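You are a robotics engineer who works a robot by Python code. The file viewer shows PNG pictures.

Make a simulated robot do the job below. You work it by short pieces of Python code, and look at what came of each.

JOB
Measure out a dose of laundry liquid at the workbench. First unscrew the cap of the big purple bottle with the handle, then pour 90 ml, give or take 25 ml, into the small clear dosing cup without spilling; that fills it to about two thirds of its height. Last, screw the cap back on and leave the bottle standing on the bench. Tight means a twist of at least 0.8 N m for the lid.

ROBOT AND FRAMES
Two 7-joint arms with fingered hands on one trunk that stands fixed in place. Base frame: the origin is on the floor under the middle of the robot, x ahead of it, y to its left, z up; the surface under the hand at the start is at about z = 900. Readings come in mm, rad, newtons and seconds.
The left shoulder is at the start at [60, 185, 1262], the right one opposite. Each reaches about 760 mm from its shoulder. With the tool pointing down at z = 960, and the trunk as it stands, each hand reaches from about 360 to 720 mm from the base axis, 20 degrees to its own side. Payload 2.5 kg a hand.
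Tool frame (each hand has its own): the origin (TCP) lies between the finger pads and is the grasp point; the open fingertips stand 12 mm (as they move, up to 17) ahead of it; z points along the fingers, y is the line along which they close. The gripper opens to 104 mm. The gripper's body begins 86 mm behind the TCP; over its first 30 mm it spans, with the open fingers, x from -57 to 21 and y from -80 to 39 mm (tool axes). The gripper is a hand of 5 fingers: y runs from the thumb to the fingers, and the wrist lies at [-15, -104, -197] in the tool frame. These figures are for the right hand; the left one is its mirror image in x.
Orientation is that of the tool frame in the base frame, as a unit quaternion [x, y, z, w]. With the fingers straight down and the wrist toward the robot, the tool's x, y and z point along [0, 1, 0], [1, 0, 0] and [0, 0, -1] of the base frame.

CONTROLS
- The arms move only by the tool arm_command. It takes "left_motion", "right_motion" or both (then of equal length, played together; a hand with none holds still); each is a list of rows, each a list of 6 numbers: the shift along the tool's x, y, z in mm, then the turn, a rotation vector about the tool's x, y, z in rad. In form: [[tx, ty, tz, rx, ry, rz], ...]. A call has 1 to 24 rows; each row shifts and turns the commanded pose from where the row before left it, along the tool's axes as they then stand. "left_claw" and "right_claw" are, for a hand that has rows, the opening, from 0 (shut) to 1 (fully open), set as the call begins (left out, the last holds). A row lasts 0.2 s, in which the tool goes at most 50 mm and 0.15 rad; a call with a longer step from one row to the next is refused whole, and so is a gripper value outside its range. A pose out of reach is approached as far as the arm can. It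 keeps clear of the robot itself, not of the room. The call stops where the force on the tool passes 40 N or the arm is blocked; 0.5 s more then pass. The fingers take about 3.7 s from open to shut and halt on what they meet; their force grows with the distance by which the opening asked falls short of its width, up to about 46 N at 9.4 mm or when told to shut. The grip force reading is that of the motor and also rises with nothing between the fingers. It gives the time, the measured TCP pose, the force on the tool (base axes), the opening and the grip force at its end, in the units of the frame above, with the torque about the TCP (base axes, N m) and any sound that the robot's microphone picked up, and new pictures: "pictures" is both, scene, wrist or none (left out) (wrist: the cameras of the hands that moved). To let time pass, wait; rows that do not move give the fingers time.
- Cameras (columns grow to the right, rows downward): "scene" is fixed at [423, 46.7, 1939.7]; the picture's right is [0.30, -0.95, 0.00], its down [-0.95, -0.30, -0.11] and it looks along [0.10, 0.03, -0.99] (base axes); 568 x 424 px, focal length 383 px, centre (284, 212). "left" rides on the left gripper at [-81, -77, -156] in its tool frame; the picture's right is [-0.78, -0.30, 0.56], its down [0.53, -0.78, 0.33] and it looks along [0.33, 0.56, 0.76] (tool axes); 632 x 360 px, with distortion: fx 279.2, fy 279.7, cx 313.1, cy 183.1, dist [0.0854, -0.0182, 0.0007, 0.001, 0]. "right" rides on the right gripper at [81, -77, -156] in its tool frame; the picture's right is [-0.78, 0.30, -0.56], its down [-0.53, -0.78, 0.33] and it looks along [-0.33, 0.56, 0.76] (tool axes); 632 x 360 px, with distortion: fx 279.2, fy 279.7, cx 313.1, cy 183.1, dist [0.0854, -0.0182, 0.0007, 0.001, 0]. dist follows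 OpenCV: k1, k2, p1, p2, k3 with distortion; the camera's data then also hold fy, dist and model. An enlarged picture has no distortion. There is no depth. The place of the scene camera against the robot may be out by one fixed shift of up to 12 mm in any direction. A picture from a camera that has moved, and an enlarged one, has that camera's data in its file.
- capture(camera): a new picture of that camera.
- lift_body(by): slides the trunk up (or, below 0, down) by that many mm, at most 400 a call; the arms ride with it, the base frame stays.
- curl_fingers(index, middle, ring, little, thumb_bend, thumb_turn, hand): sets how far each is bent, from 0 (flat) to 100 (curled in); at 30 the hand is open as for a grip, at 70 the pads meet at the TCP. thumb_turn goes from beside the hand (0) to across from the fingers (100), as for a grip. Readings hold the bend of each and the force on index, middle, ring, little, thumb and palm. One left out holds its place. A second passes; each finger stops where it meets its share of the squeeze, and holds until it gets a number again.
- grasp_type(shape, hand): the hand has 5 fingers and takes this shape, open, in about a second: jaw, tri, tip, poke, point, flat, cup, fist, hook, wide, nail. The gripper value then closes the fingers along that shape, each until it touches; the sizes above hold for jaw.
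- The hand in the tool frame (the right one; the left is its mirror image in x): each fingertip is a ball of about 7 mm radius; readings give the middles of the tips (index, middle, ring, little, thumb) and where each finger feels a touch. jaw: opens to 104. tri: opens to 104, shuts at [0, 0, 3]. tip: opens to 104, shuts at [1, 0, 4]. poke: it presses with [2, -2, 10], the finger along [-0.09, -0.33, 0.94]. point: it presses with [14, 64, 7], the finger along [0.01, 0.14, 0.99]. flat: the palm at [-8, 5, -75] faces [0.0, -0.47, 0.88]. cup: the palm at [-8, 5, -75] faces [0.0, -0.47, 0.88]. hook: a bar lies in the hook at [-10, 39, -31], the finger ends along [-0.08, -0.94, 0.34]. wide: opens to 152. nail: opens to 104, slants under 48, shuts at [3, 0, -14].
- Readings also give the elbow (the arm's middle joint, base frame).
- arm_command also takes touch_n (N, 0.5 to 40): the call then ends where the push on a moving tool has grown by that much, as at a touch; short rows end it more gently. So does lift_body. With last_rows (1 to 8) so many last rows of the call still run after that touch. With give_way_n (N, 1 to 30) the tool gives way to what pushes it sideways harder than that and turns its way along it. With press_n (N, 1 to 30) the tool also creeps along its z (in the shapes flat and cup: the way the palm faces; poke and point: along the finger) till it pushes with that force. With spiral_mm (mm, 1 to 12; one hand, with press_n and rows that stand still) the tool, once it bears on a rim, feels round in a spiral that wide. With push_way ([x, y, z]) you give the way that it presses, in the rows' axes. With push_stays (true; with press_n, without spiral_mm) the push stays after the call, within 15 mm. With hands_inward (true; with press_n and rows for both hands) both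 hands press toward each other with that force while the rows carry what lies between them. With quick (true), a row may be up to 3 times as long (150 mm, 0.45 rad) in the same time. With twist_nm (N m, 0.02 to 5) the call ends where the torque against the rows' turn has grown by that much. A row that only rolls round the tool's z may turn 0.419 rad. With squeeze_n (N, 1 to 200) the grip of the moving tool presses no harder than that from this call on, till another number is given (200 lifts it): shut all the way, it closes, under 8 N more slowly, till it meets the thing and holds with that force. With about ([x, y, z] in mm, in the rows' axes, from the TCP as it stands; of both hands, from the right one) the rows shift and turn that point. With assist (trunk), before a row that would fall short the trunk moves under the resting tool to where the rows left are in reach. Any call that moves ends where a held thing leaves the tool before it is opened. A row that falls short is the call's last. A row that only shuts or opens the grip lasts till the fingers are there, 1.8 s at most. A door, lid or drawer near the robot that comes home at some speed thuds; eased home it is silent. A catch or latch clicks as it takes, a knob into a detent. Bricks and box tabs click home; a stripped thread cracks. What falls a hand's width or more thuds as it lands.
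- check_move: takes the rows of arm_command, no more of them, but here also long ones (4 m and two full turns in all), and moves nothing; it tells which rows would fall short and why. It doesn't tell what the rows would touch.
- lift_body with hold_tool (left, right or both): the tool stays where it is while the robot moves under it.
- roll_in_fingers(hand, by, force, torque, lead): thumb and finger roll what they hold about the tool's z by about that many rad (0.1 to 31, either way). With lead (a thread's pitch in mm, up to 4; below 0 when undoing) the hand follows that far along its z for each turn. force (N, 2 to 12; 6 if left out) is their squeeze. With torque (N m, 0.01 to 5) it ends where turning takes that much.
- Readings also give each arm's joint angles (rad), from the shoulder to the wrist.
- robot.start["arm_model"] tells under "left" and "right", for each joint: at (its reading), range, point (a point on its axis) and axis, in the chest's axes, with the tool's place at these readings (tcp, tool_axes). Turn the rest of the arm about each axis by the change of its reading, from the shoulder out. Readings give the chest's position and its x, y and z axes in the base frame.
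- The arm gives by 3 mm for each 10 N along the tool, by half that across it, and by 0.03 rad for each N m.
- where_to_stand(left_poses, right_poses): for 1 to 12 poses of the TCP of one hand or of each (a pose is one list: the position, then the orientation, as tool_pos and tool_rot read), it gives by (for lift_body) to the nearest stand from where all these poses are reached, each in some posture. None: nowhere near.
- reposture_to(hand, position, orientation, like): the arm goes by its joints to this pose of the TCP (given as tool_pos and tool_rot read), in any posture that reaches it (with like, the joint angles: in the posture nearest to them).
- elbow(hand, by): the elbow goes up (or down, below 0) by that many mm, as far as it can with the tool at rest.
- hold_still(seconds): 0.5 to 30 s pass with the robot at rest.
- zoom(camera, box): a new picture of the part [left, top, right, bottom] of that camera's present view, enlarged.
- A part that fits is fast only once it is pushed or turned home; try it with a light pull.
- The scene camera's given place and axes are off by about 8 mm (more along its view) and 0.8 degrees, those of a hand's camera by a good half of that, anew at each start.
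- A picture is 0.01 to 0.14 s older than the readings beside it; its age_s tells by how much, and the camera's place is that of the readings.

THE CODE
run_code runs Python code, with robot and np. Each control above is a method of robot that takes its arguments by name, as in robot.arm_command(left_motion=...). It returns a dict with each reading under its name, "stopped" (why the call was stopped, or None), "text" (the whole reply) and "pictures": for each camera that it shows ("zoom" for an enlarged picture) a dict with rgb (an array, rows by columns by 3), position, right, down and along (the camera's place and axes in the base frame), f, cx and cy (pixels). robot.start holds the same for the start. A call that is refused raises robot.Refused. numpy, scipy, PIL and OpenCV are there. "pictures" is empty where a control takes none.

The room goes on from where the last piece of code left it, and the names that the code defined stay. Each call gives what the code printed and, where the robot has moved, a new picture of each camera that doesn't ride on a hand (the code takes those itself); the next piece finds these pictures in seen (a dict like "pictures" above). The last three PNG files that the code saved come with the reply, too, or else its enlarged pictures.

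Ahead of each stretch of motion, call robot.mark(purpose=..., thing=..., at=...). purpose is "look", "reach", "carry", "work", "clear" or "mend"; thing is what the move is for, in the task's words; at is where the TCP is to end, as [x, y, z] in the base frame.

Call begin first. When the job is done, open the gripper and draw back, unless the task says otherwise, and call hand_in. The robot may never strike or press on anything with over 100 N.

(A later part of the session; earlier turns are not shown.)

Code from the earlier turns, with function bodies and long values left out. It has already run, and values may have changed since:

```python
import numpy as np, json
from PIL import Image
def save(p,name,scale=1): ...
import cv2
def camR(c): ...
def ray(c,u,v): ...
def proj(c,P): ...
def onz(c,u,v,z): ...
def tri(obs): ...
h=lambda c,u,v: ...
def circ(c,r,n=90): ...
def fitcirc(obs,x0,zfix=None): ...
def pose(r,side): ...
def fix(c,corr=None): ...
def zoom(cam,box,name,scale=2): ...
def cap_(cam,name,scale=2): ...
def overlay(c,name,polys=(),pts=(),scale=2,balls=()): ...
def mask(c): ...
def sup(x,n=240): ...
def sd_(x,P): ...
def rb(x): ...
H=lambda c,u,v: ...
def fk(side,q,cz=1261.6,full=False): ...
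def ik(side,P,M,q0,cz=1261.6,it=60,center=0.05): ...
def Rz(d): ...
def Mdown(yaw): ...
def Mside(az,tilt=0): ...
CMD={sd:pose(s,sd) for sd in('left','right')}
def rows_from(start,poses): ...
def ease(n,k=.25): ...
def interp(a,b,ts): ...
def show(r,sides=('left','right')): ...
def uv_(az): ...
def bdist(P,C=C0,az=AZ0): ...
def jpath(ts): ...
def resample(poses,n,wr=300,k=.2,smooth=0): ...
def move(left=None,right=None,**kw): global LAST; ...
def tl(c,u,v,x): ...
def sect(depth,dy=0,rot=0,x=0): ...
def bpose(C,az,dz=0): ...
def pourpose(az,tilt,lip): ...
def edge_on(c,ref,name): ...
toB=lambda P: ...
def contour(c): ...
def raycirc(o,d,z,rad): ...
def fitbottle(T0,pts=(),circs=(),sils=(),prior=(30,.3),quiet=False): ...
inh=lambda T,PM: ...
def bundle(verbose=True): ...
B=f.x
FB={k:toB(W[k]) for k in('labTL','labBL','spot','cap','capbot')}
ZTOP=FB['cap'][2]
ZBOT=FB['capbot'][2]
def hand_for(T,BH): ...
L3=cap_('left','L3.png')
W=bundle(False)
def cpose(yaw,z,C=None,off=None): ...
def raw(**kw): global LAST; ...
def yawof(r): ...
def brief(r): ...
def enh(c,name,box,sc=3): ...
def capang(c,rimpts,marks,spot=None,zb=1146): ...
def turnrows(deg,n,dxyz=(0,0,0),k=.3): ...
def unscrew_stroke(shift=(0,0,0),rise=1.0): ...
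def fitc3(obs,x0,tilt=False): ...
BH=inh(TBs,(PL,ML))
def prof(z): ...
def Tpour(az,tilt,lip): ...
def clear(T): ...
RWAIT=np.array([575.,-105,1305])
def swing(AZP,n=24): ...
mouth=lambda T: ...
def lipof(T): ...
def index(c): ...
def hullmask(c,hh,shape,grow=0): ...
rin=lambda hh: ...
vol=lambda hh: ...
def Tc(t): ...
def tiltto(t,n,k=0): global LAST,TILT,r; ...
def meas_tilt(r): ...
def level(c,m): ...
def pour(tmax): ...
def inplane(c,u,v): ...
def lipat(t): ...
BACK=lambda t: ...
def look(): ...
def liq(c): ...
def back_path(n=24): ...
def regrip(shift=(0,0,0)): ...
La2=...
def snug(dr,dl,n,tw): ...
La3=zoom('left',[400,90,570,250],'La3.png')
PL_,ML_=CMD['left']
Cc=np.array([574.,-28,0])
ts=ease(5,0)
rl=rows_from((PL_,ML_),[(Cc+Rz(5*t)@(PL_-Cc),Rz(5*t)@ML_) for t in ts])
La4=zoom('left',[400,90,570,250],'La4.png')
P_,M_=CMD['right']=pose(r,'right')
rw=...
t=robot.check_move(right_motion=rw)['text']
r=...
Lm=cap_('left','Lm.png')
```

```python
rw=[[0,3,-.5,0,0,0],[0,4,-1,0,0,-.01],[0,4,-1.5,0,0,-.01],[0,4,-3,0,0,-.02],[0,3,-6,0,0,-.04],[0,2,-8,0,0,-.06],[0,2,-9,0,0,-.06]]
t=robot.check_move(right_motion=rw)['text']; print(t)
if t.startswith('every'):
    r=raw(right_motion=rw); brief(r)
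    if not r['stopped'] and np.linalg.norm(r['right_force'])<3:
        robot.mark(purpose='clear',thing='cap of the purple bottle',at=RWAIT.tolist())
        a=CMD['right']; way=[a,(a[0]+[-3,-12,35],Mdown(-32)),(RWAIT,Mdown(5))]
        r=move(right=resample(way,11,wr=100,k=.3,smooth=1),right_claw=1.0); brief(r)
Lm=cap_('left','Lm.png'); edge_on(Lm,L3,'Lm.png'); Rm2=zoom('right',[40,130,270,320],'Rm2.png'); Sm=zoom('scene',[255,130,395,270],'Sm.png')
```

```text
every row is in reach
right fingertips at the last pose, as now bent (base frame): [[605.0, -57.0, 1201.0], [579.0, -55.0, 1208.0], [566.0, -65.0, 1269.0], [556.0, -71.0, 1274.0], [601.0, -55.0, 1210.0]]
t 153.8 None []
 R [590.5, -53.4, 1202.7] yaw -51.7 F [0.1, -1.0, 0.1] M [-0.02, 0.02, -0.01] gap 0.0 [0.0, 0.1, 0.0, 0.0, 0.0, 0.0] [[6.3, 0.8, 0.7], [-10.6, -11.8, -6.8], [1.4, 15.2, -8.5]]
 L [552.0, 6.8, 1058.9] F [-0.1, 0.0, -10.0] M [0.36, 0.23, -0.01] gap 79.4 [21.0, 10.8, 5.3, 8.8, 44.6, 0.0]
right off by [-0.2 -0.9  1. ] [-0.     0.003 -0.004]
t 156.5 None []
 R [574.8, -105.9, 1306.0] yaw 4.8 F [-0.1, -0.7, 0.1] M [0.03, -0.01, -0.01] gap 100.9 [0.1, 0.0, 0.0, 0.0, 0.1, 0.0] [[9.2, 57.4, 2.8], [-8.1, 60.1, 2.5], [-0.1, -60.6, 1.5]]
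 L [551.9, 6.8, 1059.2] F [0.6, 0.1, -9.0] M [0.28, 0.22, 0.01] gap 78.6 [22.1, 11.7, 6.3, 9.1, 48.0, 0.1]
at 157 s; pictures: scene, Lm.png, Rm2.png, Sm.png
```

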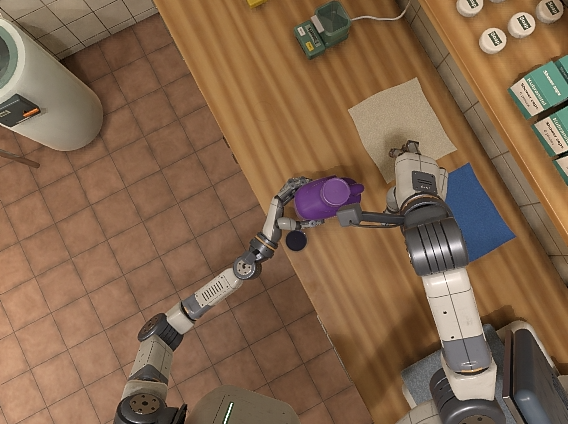

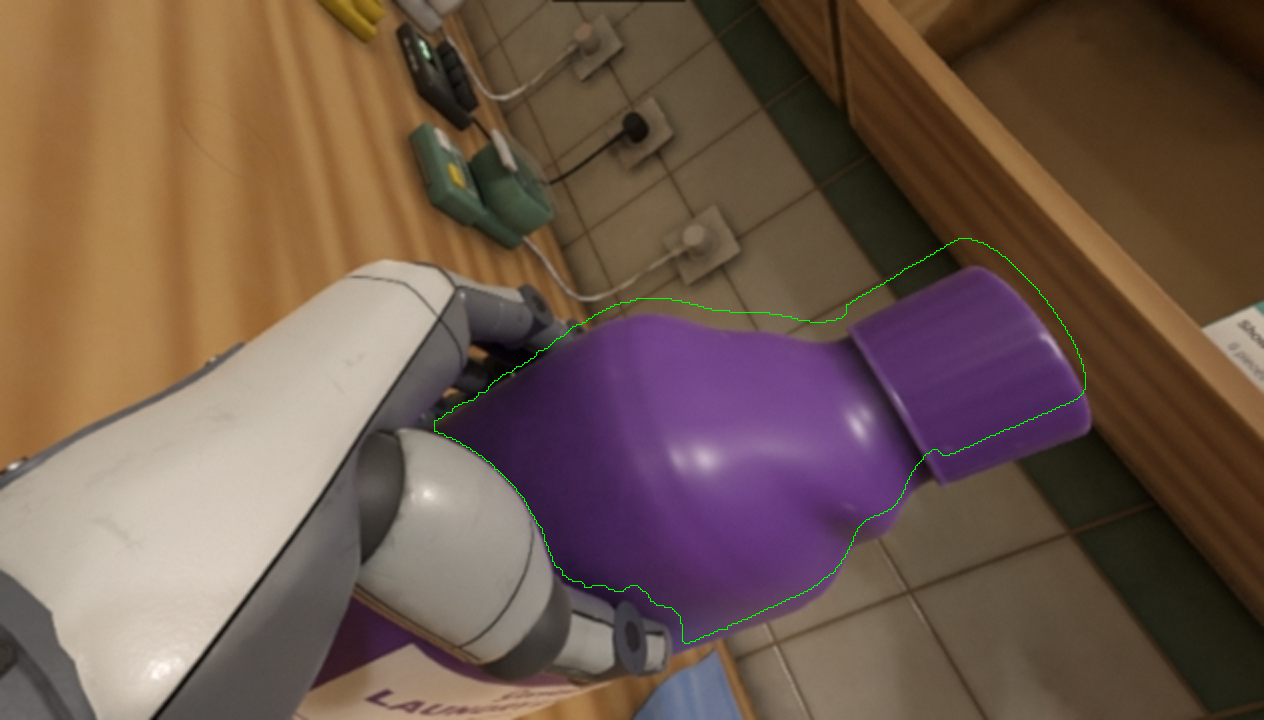

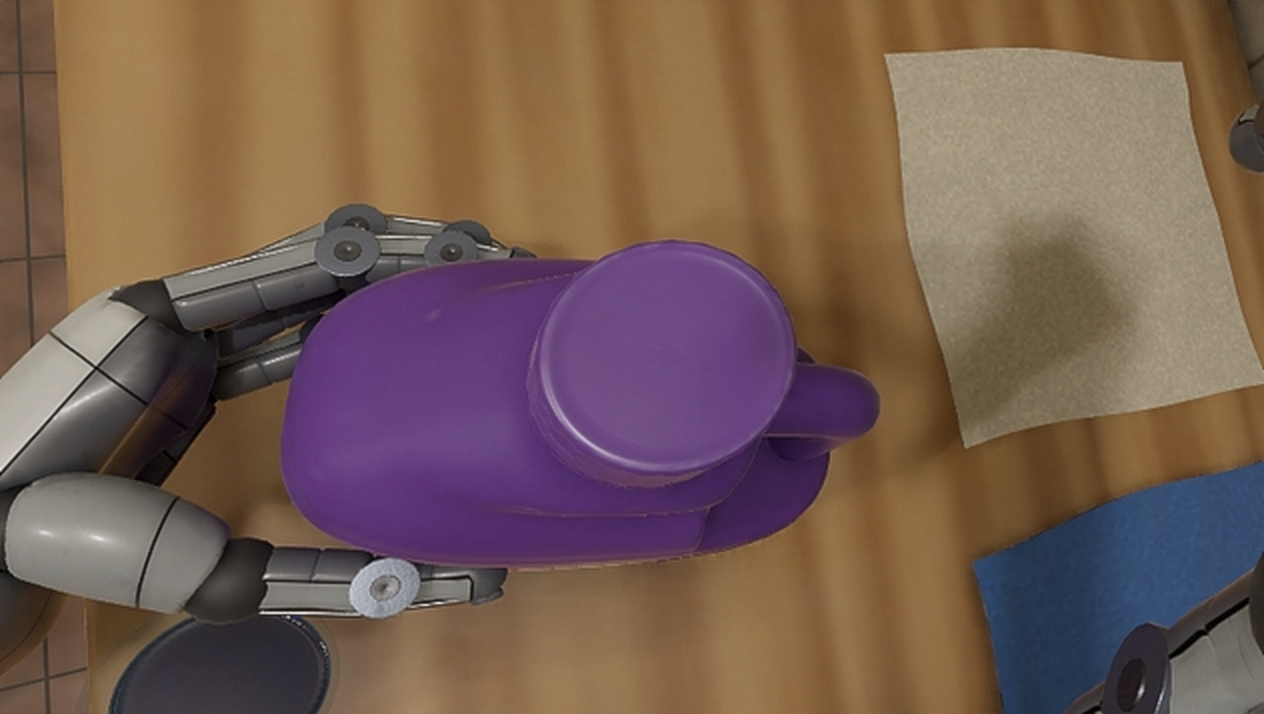

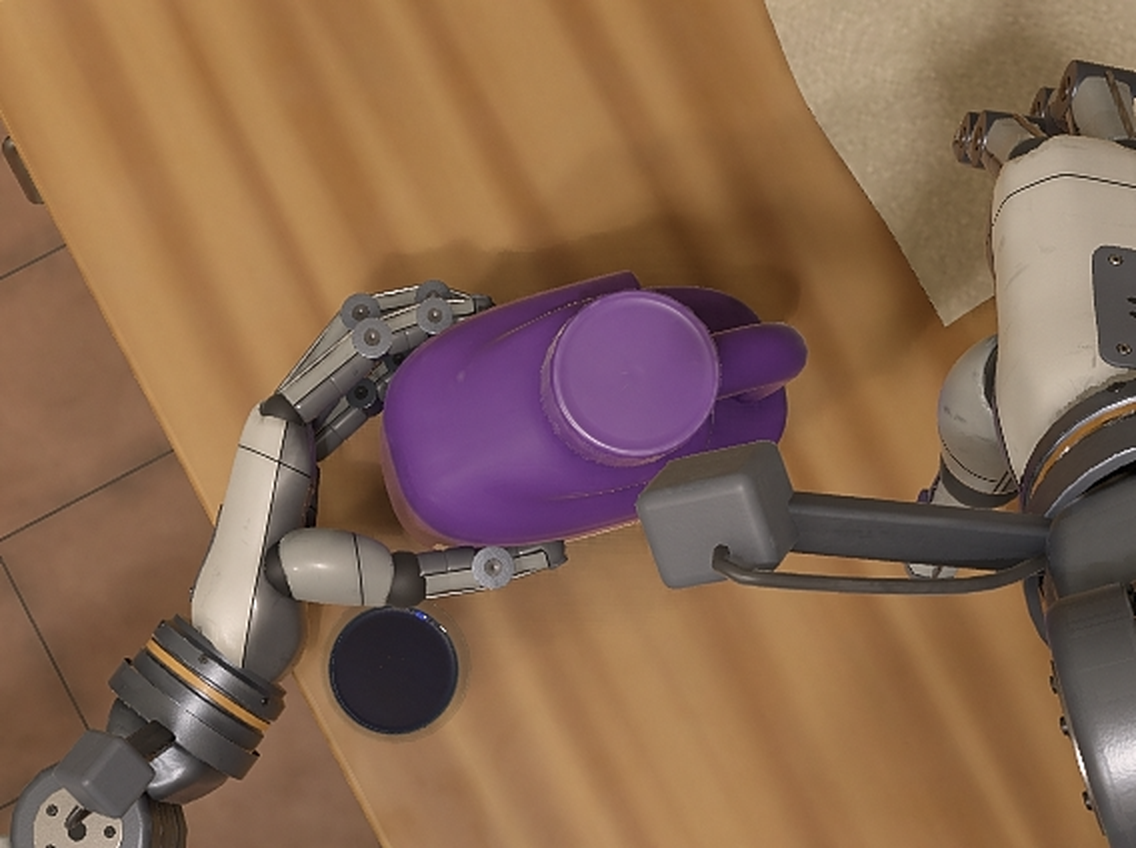

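```python
La5=zoom('left',[400,90,570,250],'La5.png')
ims=[enh(c_,'',[20,40,480,357]) for c_ in(La2,La3,La4,La5)]
Image.fromarray(cv2.resize(np.vstack([np.hstack(ims[:2]),np.hstack(ims[2:])]),None,fx=1.5,fy=1.5,interpolation=cv2.INTER_CUBIC)).save('enh.png')
Lw=zoom('left',[130,130,480,360],'Lw.png')
```

```text
at 157 s; pictures: La5.png, enh.png, Lw.png
```

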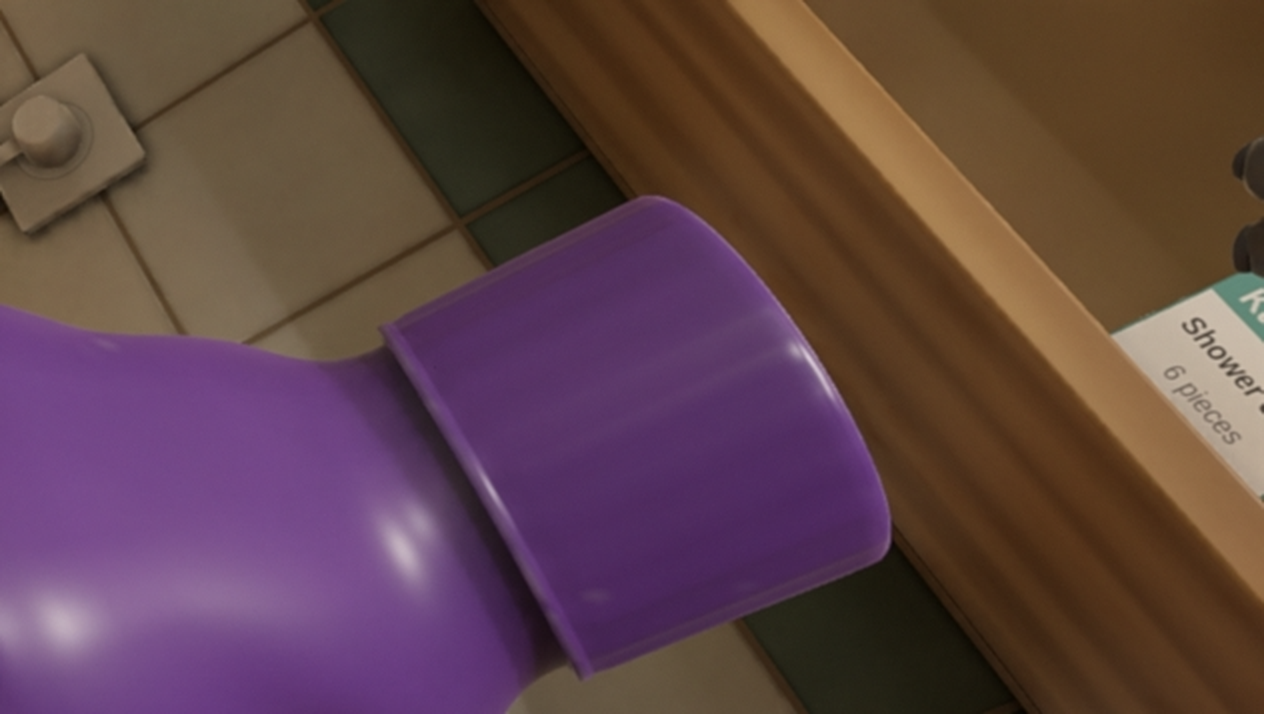

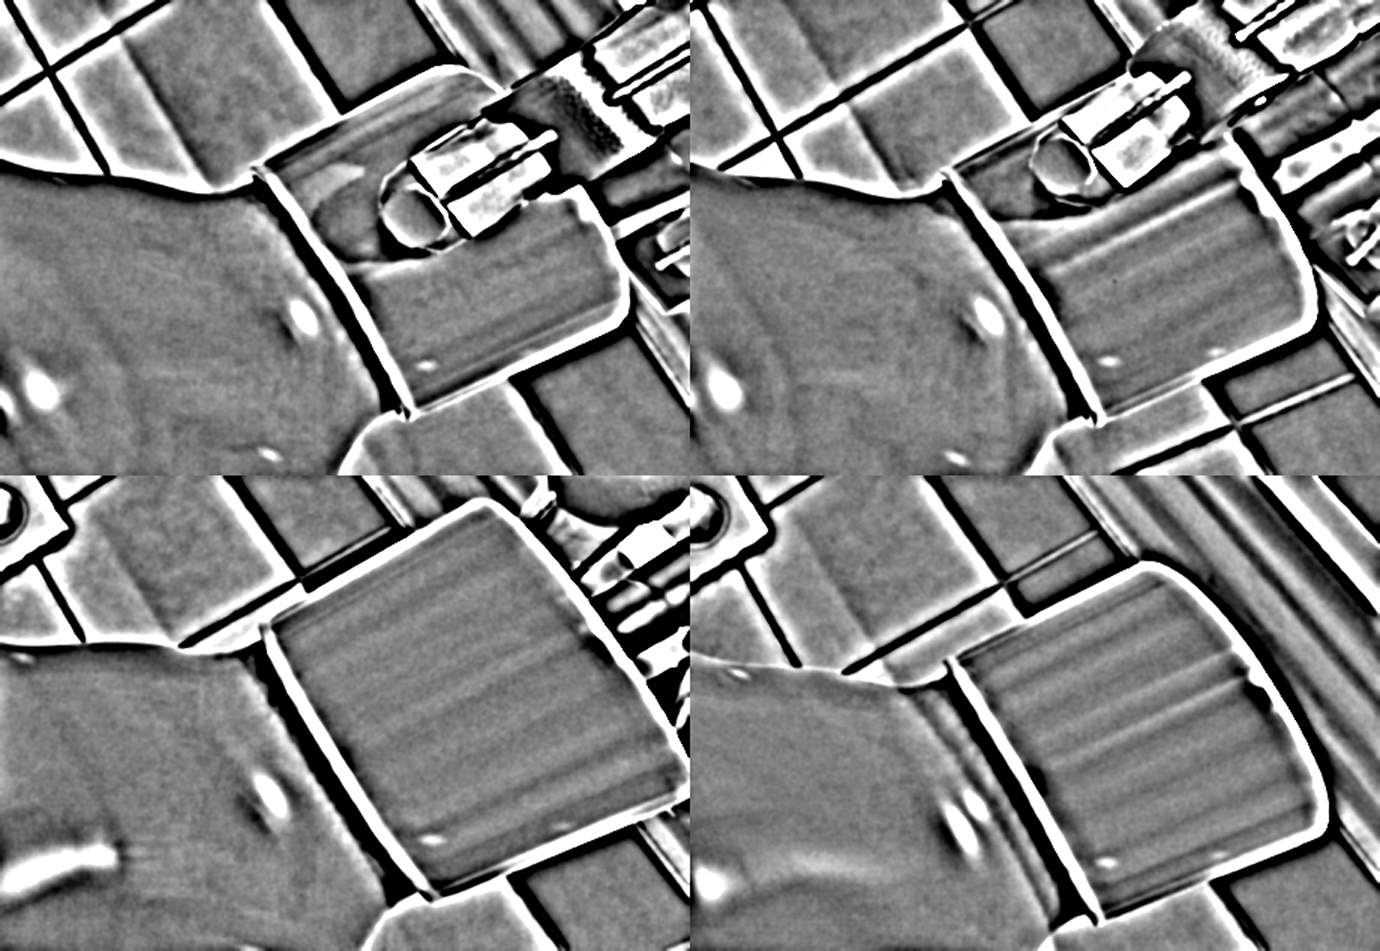

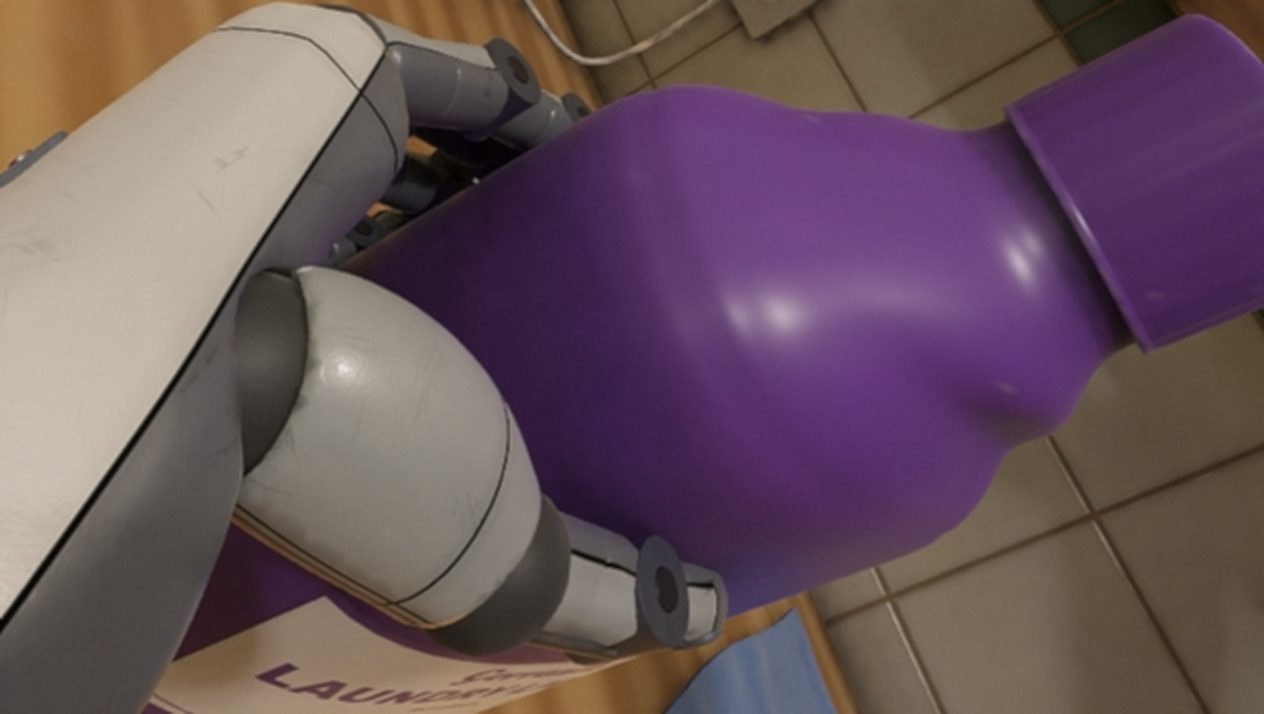

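```python
PL,ML=pose(r,'left'); T0=(PL+ML@BH[0],ML@BH[1])
TBe=fitbottle(T0,pts=[(Lw,326,597,FB['labTL']),(Lw,150,703,FB['labBL']),(Rm2,433,315,FB['spot']),(Sm,461,376,FB['spot']),(La5,105,345,FB['spot'])],
  circs=[(La5,ZBOT,29.4,[(378,327),(583,681),(470,475)]),(Sm,ZTOP,27.8,[(636,290),(719,372),(553,372),(636,454)]),(Rm2,ZTOP,27.8,[(675,240),(797,345),(540,370),(660,474)]),(Sm,ZBOT,29.4,[(540,385),(620,468)]),(Rm2,ZBOT,29.4,[(527,385),(640,488)])],
  sils=[(Lw,[(360,255),(560,135),(760,603),(880,568)])])
BHe=inh(TBe,(PL,ML)); print(BHe)
dn=hand_for((np.r_[728.5,89.5,900],Rz(-20)),BHe); print(dn,'wrist',dn[0]+dn[1]@[15,-104,-197])
ts=ease(12,.3); path=interp((PL,ML),(dn[0]+[0,0,9],dn[1]),ts)
path=[(P+[0,0,16*np.sin(np.pi*t)**.6 if t<.999 else 0],M) for (P,M),t in zip(path,ts)]
for P_,M_ in path: print(np.round(P_),clear((P_+M_@BHe[0],M_@BHe[1])),np.round(P_+M_@[15,-104,-197]))
print(robot.check_move(left_motion=rows_from((PL,ML),path+[dn]))['text'])
```

```text
res [ 0.4  1.9  0.8 -2.6 -2.1 -2.1 -0.6 -0.5 -0.1  0.8  0.4  0.1  0.6 -0.6  1.2  0.3  0.1 -0.1  0.   0.8 -0.4  0.7  1.1 -0.7  0.4 -1.7 -0.2 -0.1  1.1 -0.8  0.2  0.4 -1.
  0.3]
bottle [581.25  -25.385 902.395] up [-0.06  -0.006  0.998] az -55.40096921233488
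(array([159.864,   8.28 ,  29.324]), array([[ 0.057, -0.066, -0.996],
       [ 0.007,  0.998, -0.066],
       [ 0.998, -0.004,  0.058]]))
(array([ 693.147,  104.987, 1058.099]), array([[ 0.031,  0.348,  0.937],
       [-0.082,  0.935, -0.345],
       [-0.996, -0.066,  0.058]])) wrist [ 472.833   74.439 1038.644]
[ 556.   10. 1063.] (25, 3, 121) [ 358.  109. 1033.]
[ 565.   16. 1067.] (34, 7, 117) [ 363.  107. 1038.]
[ 577.   25. 1072.] (46, 11, 115) [ 371.  105. 1043.]
[ 592.   35. 1075.] (62, 15, 117) [ 381.  101. 1047.]
[ 607.   45. 1078.] (78, 18, 122) [ 392.   98. 1051.]
[ 623.   56. 1079.] (94, 20, 131) [ 404.   94. 1053.]
[ 638.   66. 1079.] (110, 20, 143) [ 417.   90. 1055.]
[ 653.   77. 1079.] (127, 20, 157) [ 431.   86. 1056.]
[ 668.   87. 1077.] (143, 18, 174) [ 445.   81. 1055.]
[ 680.   96. 1074.] (157, 15, 189) [ 459.   78. 1053.]
[ 689.  102. 1071.] (167, 13, 201) [ 468.   76. 1051.]
[ 693.  105. 1067.] (172, 9, 208) [ 473.   74. 1048.]
every row is in reach
left fingertips at the last pose, as now bent (base frame): [[712.0, 144.0, 1063.0], [714.0, 146.0, 1046.0], [711.0, 146.0, 1029.0], [698.0, 152.0, 1010.0], [678.0, 57.0, 1057.0]]
at 157 s; pictures: scene
```

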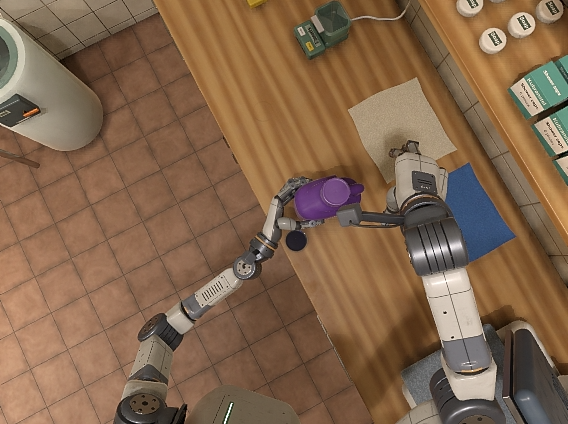

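```python
CMD['left']=(PL,ML)
path2=[(PL+[0,0,4],ML)]+[(P+[0,0,4*(1-t)],M) for (P,M),t in zip(path,ts)]
robot.mark(purpose='carry',thing='big purple bottle, back to its place',at=dn[0].tolist())
r=move(left=path2); show(r,['left'])
if not r['stopped'] and r['left_force'][2]<-6:
    P_,M_=CMD['left']
    r=move(left=[(P_-[0,0,d],M_) for d in(2.5,5,7,9,10.5,12,13.5,15,16.5,18)],touch_n=10); show(r,['left'])
Se=zoom('scene',[245,85,345,195],'Se.png'); Re=zoom('right',[90,40,300,240],'Re.png'); Le=cap_('left','Le.png'); edge_on(Le,Lm,'Le.png')
polys=[np.c_[sup(B,120),np.full(120,z)] for z in (903,1090)]+[circ(W['cap'][:3],W['cap'][3],40)]
overlay(Se,'Se.png',polys); overlay(Re,'Re.png',polys)
```

```text
left off by [-0.047 -2.187  3.901] [-0.003 -0.011 -0.006]
clock 159.6 stopped None {}
left [ 693.1  102.8 1071. ] x [ 0.042 -0.085 -0.995] y [ 0.355  0.933 -0.065] z [ 0.934 -0.351  0.069]
    {'force': [-0.3, 0.1, -10.2], 'moment': [0.14, 0.3, 0.02], 'finger_gap': 80.1, 'grasp_force': 46.0, 'shape': 'jaw', 'bend': [41.0, 39.0, 40.0, 39.0, 42.0, 100.0], 'finger forces': [20.7, 12.2, 6.3, 8.3, 46.6, 0.0], 'fingertips': [[-6.5, 43.9, 4.1], [11.1, 46.9, 3.2], [27.6, 48.0, 0.3], [45.0, 49.7, -15.1], [6.1, -49.0, 1.1]], 'touch': [[-5.9, 40.0, 4.9], [11.4, 42.6, 3.8], [28.4, 43.0, -0.3], [46.2, 38.4, -29.7], [6.9, -44.9, 1.7]], 'joint angles': [0.67, 0.06, -0.63, 1.06, 1.99, 0.79, 0.07], 'elbow': [238.2, 190.0, 1059.1], "joints allow a turn about the tool's z of": [0.87, -0.87]}
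clock 162.2 stopped stopped in row 10 (left hand): the force on the tool changed by as much as was asked; the commanded pose now lies on the row's line, as far along as the tool got {}
left [ 692.2  103.1 1056.8] x [ 0.044 -0.073 -0.996] y [ 0.354  0.934 -0.052] z [ 0.934 -0.35   0.067]
    {'force': [-0.4, 0.7, -2.6], 'moment': [0.34, 0.19, 0.02], 'finger_gap': 80.5, 'grasp_force': 46.3, 'shape': 'jaw', 'bend': [42.0, 40.0, 41.0, 39.0, 42.0, 100.0], 'finger forces': [20.9, 10.4, 5.4, 12.0, 47.0, 0.0], 'fingertips': [[-7.7, 42.5, 3.8], [10.0, 45.4, 4.0], [27.8, 45.6, -0.2], [43.6, 48.1, -14.6], [4.0, -50.3, 2.0]], 'touch': [[-7.1, 39.9, 3.9], [10.3, 41.1, 3.3], [27.6, 40.9, 0.5], [44.2, 36.9, -28.0], [4.2, -45.9, 1.1]], 'joint angles': [0.66, 0.06, -0.64, 1.0, 1.93, 0.78, 0.14], 'elbow': [237.5, 189.6, 1056.2], "joints allow a turn about the tool's z of": [0.7, -0.87]}
at 162 s; pictures: scene, Le.png, Se.png, Re.png
```

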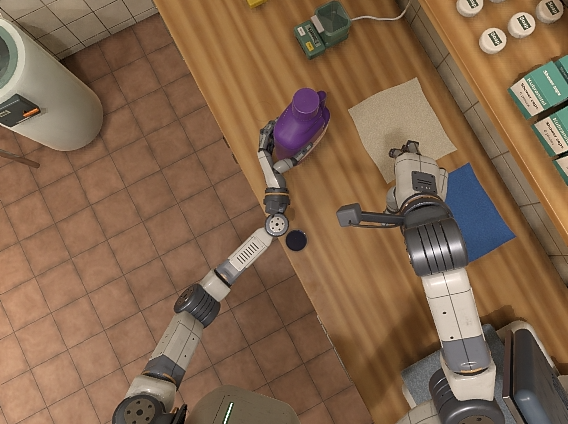

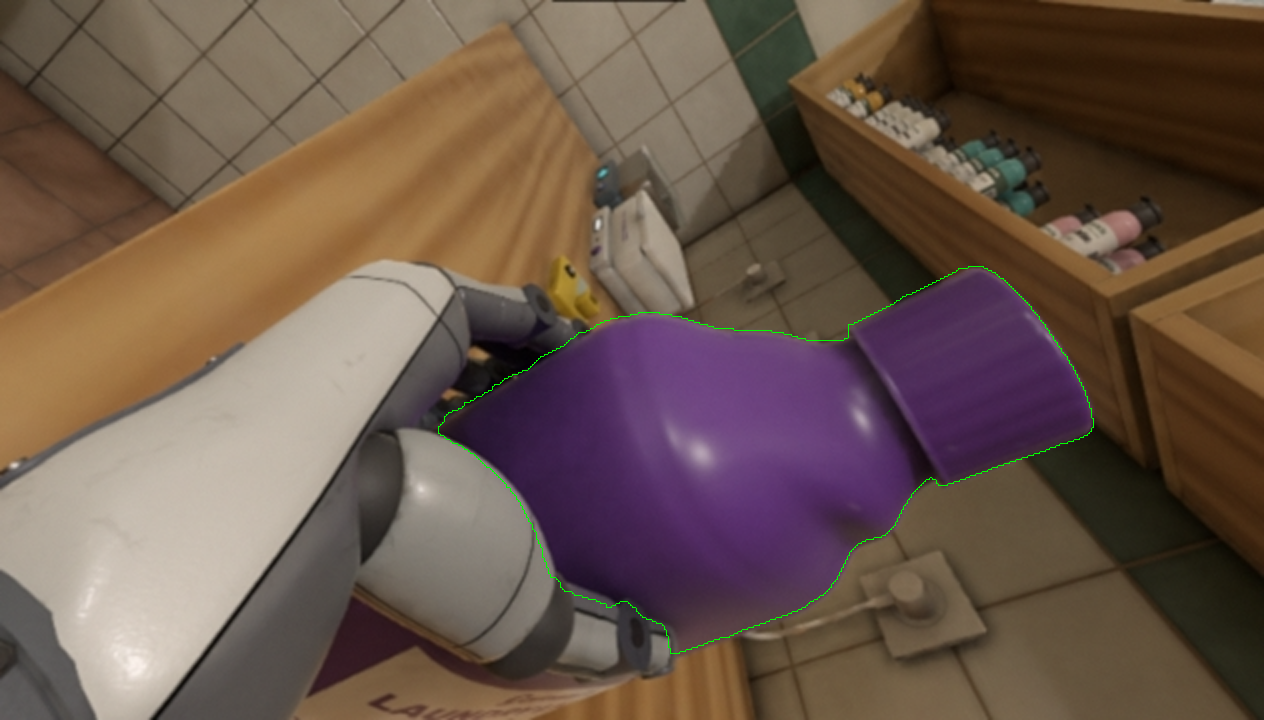

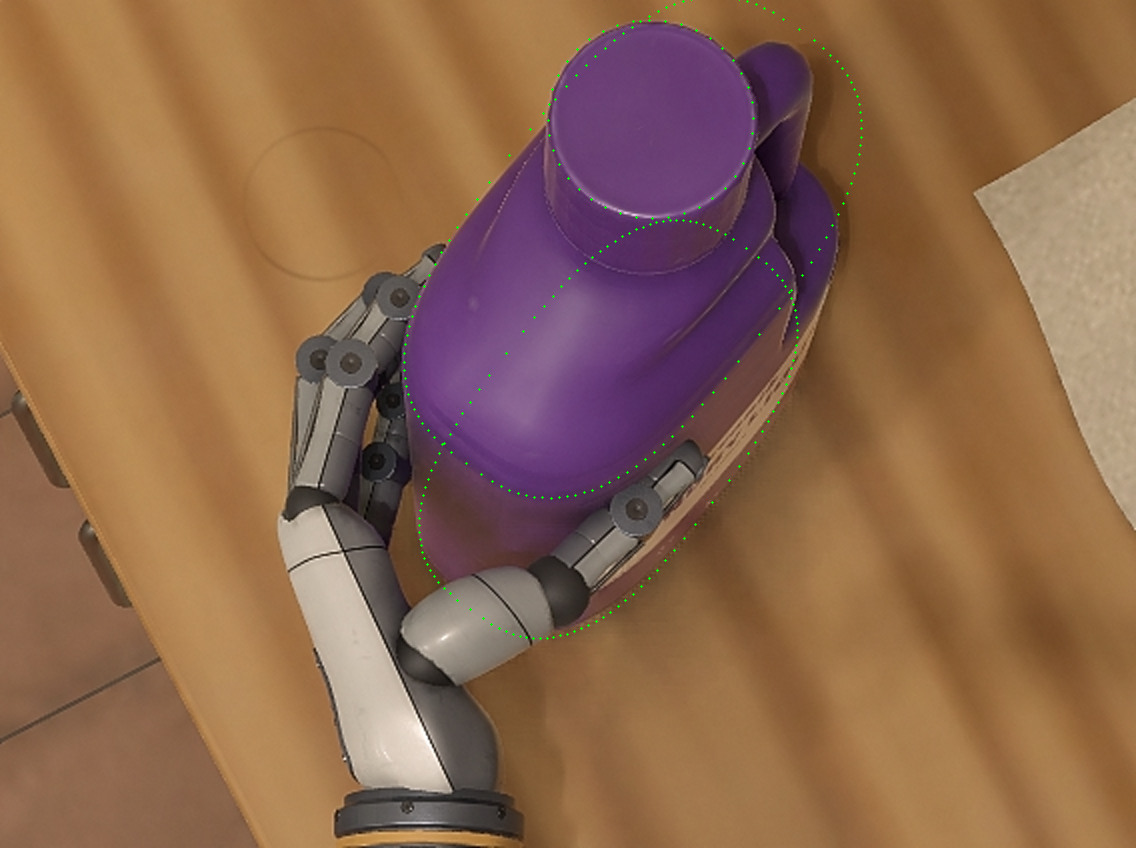

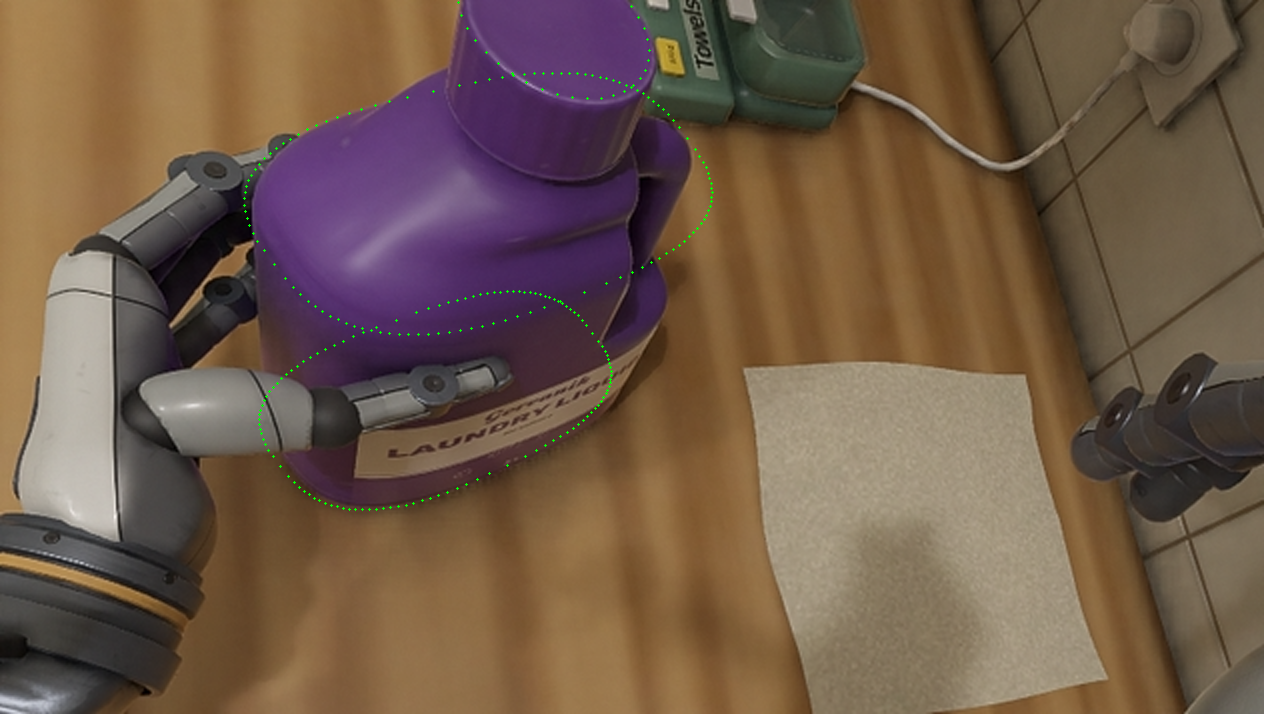

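```python
P_,M_=CMD['left']=pose(r,'left'); u,v=uv_(-21)
way=[(P_,M_),(P_-30*u-2*v+[0,0,4],M_),(P_-70*u-2*v+[0,0,18],M_),(P_-135*u+12*v+[0,0,60],M_)]
path=resample(way,9,k=.35,smooth=1)
t=robot.check_move(left_motion=rows_from(CMD['left'],path))['text']; print(t)
if t.startswith('every'):
    robot.mark(purpose='clear',thing='big purple bottle',at=path[-1][0].tolist())
    r=move(left=[(P_,M_)],left_claw=1.0); print(r['left_finger_gap'],r['left_finger forces'])
    if r['left_finger_gap']>98: r=move(left=path); show(r)
Se=zoom('scene',[235,75,375,275],'Se.png'); Sq=zoom('scene',[262,205,332,266],'Sq.png'); Le=cap_('left','Le.png')
```

```text
every row is in reach
left fingertips at the last pose, as now bent (base frame): [[589.0, 203.0, 1122.0], [591.0, 205.0, 1103.0], [588.0, 205.0, 1085.0], [577.0, 210.0, 1068.0], [555.0, 116.0, 1115.0]]
left off by [ 1.2  1.1 -1. ] [-0.013  0.002  0.001]
96.8 [0.0, 0.0, 0.1, 0.0, 0.0, 0.0]
at 166 s; pictures: scene, Se.png, Sq.png, Le.png
```

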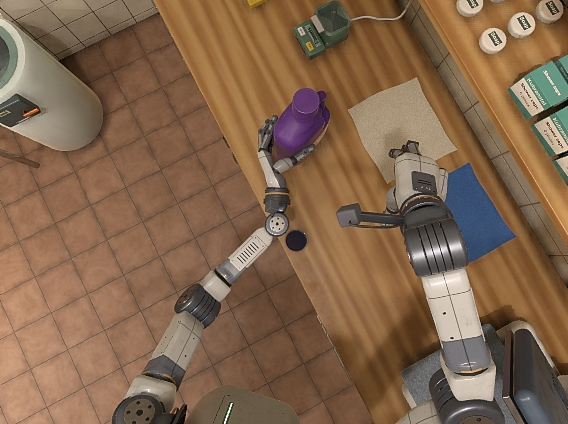

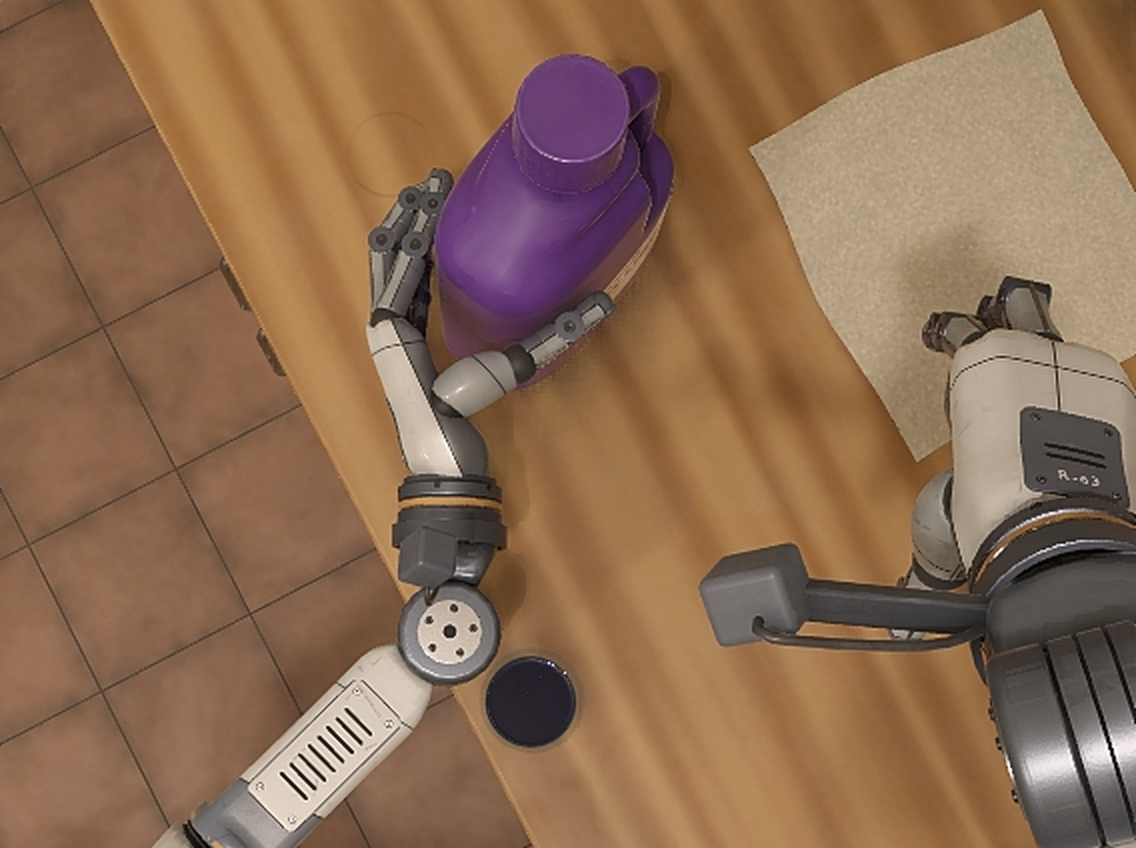

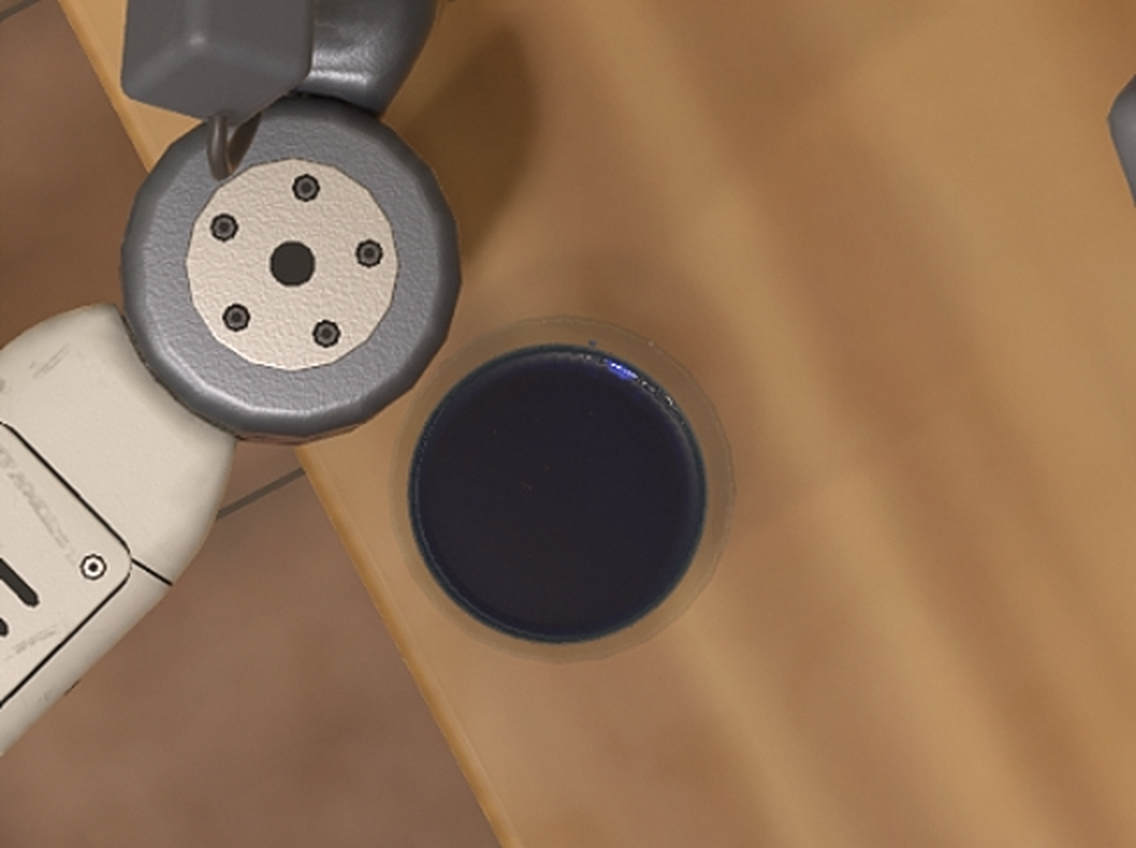

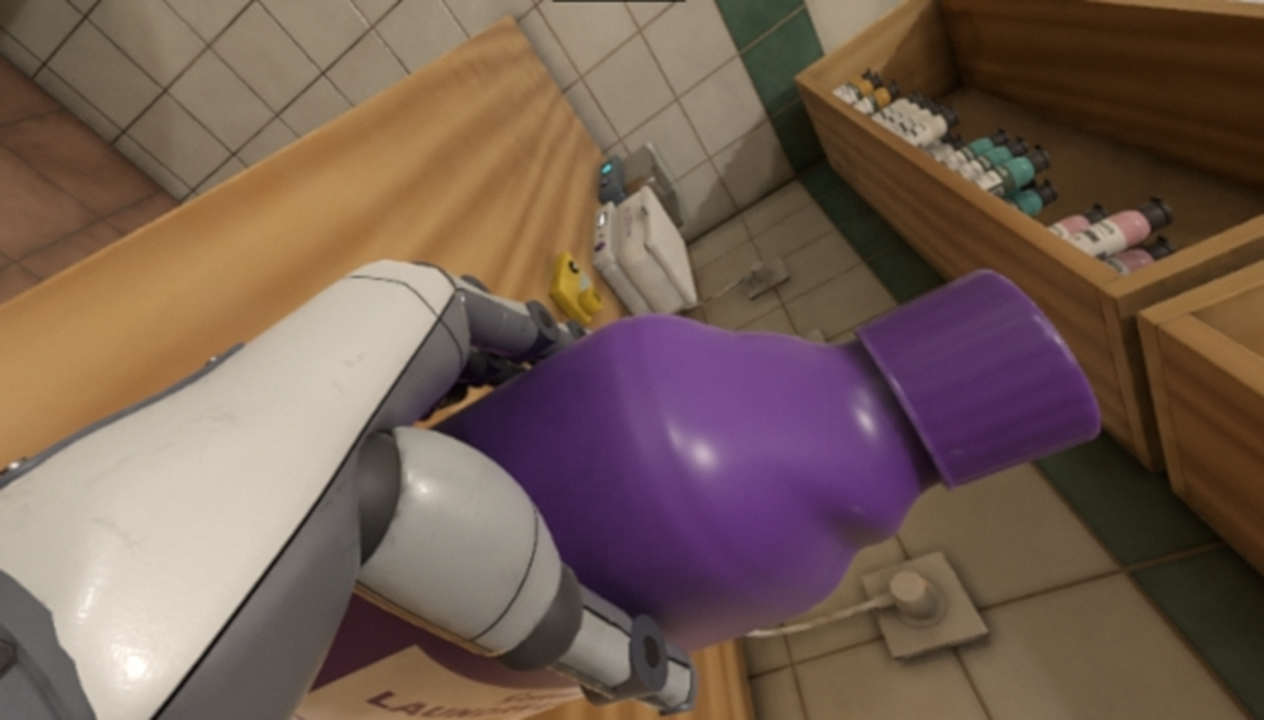

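```python
r=move(left=path); brief(r)
Se=zoom('scene',[235,75,375,275],'Se.png'); Le=cap_('left','Le.png'); Sf2=cap_('scene','Sf2.png')
```

```text
left off by [ 1.333  1.317 -2.2  ] [-0.015  0.006  0.001]
t 170.2 None []
 R [573.0, -106.4, 1306.3] yaw 4.6 F [-0.7, 0.0, 0.7] M [0.01, 0.0, -0.02] gap 100.9 [0.0, 0.0, 0.0, 0.0, 0.1, 0.0] [[9.2, 57.4, 2.8], [-8.1, 60.1, 2.5], [-0.1, -60.6, 1.5]]
 L [571.8, 164.0, 1114.6] F [-0.4, 0.0, -0.4] M [-0.04, 0.02, -0.02] gap 96.8 [0.1, 0.1, 0.0, 0.0, 0.1, 0.0]
at 171 s; pictures: scene, Se.png, Le.png, Sf2.png
```

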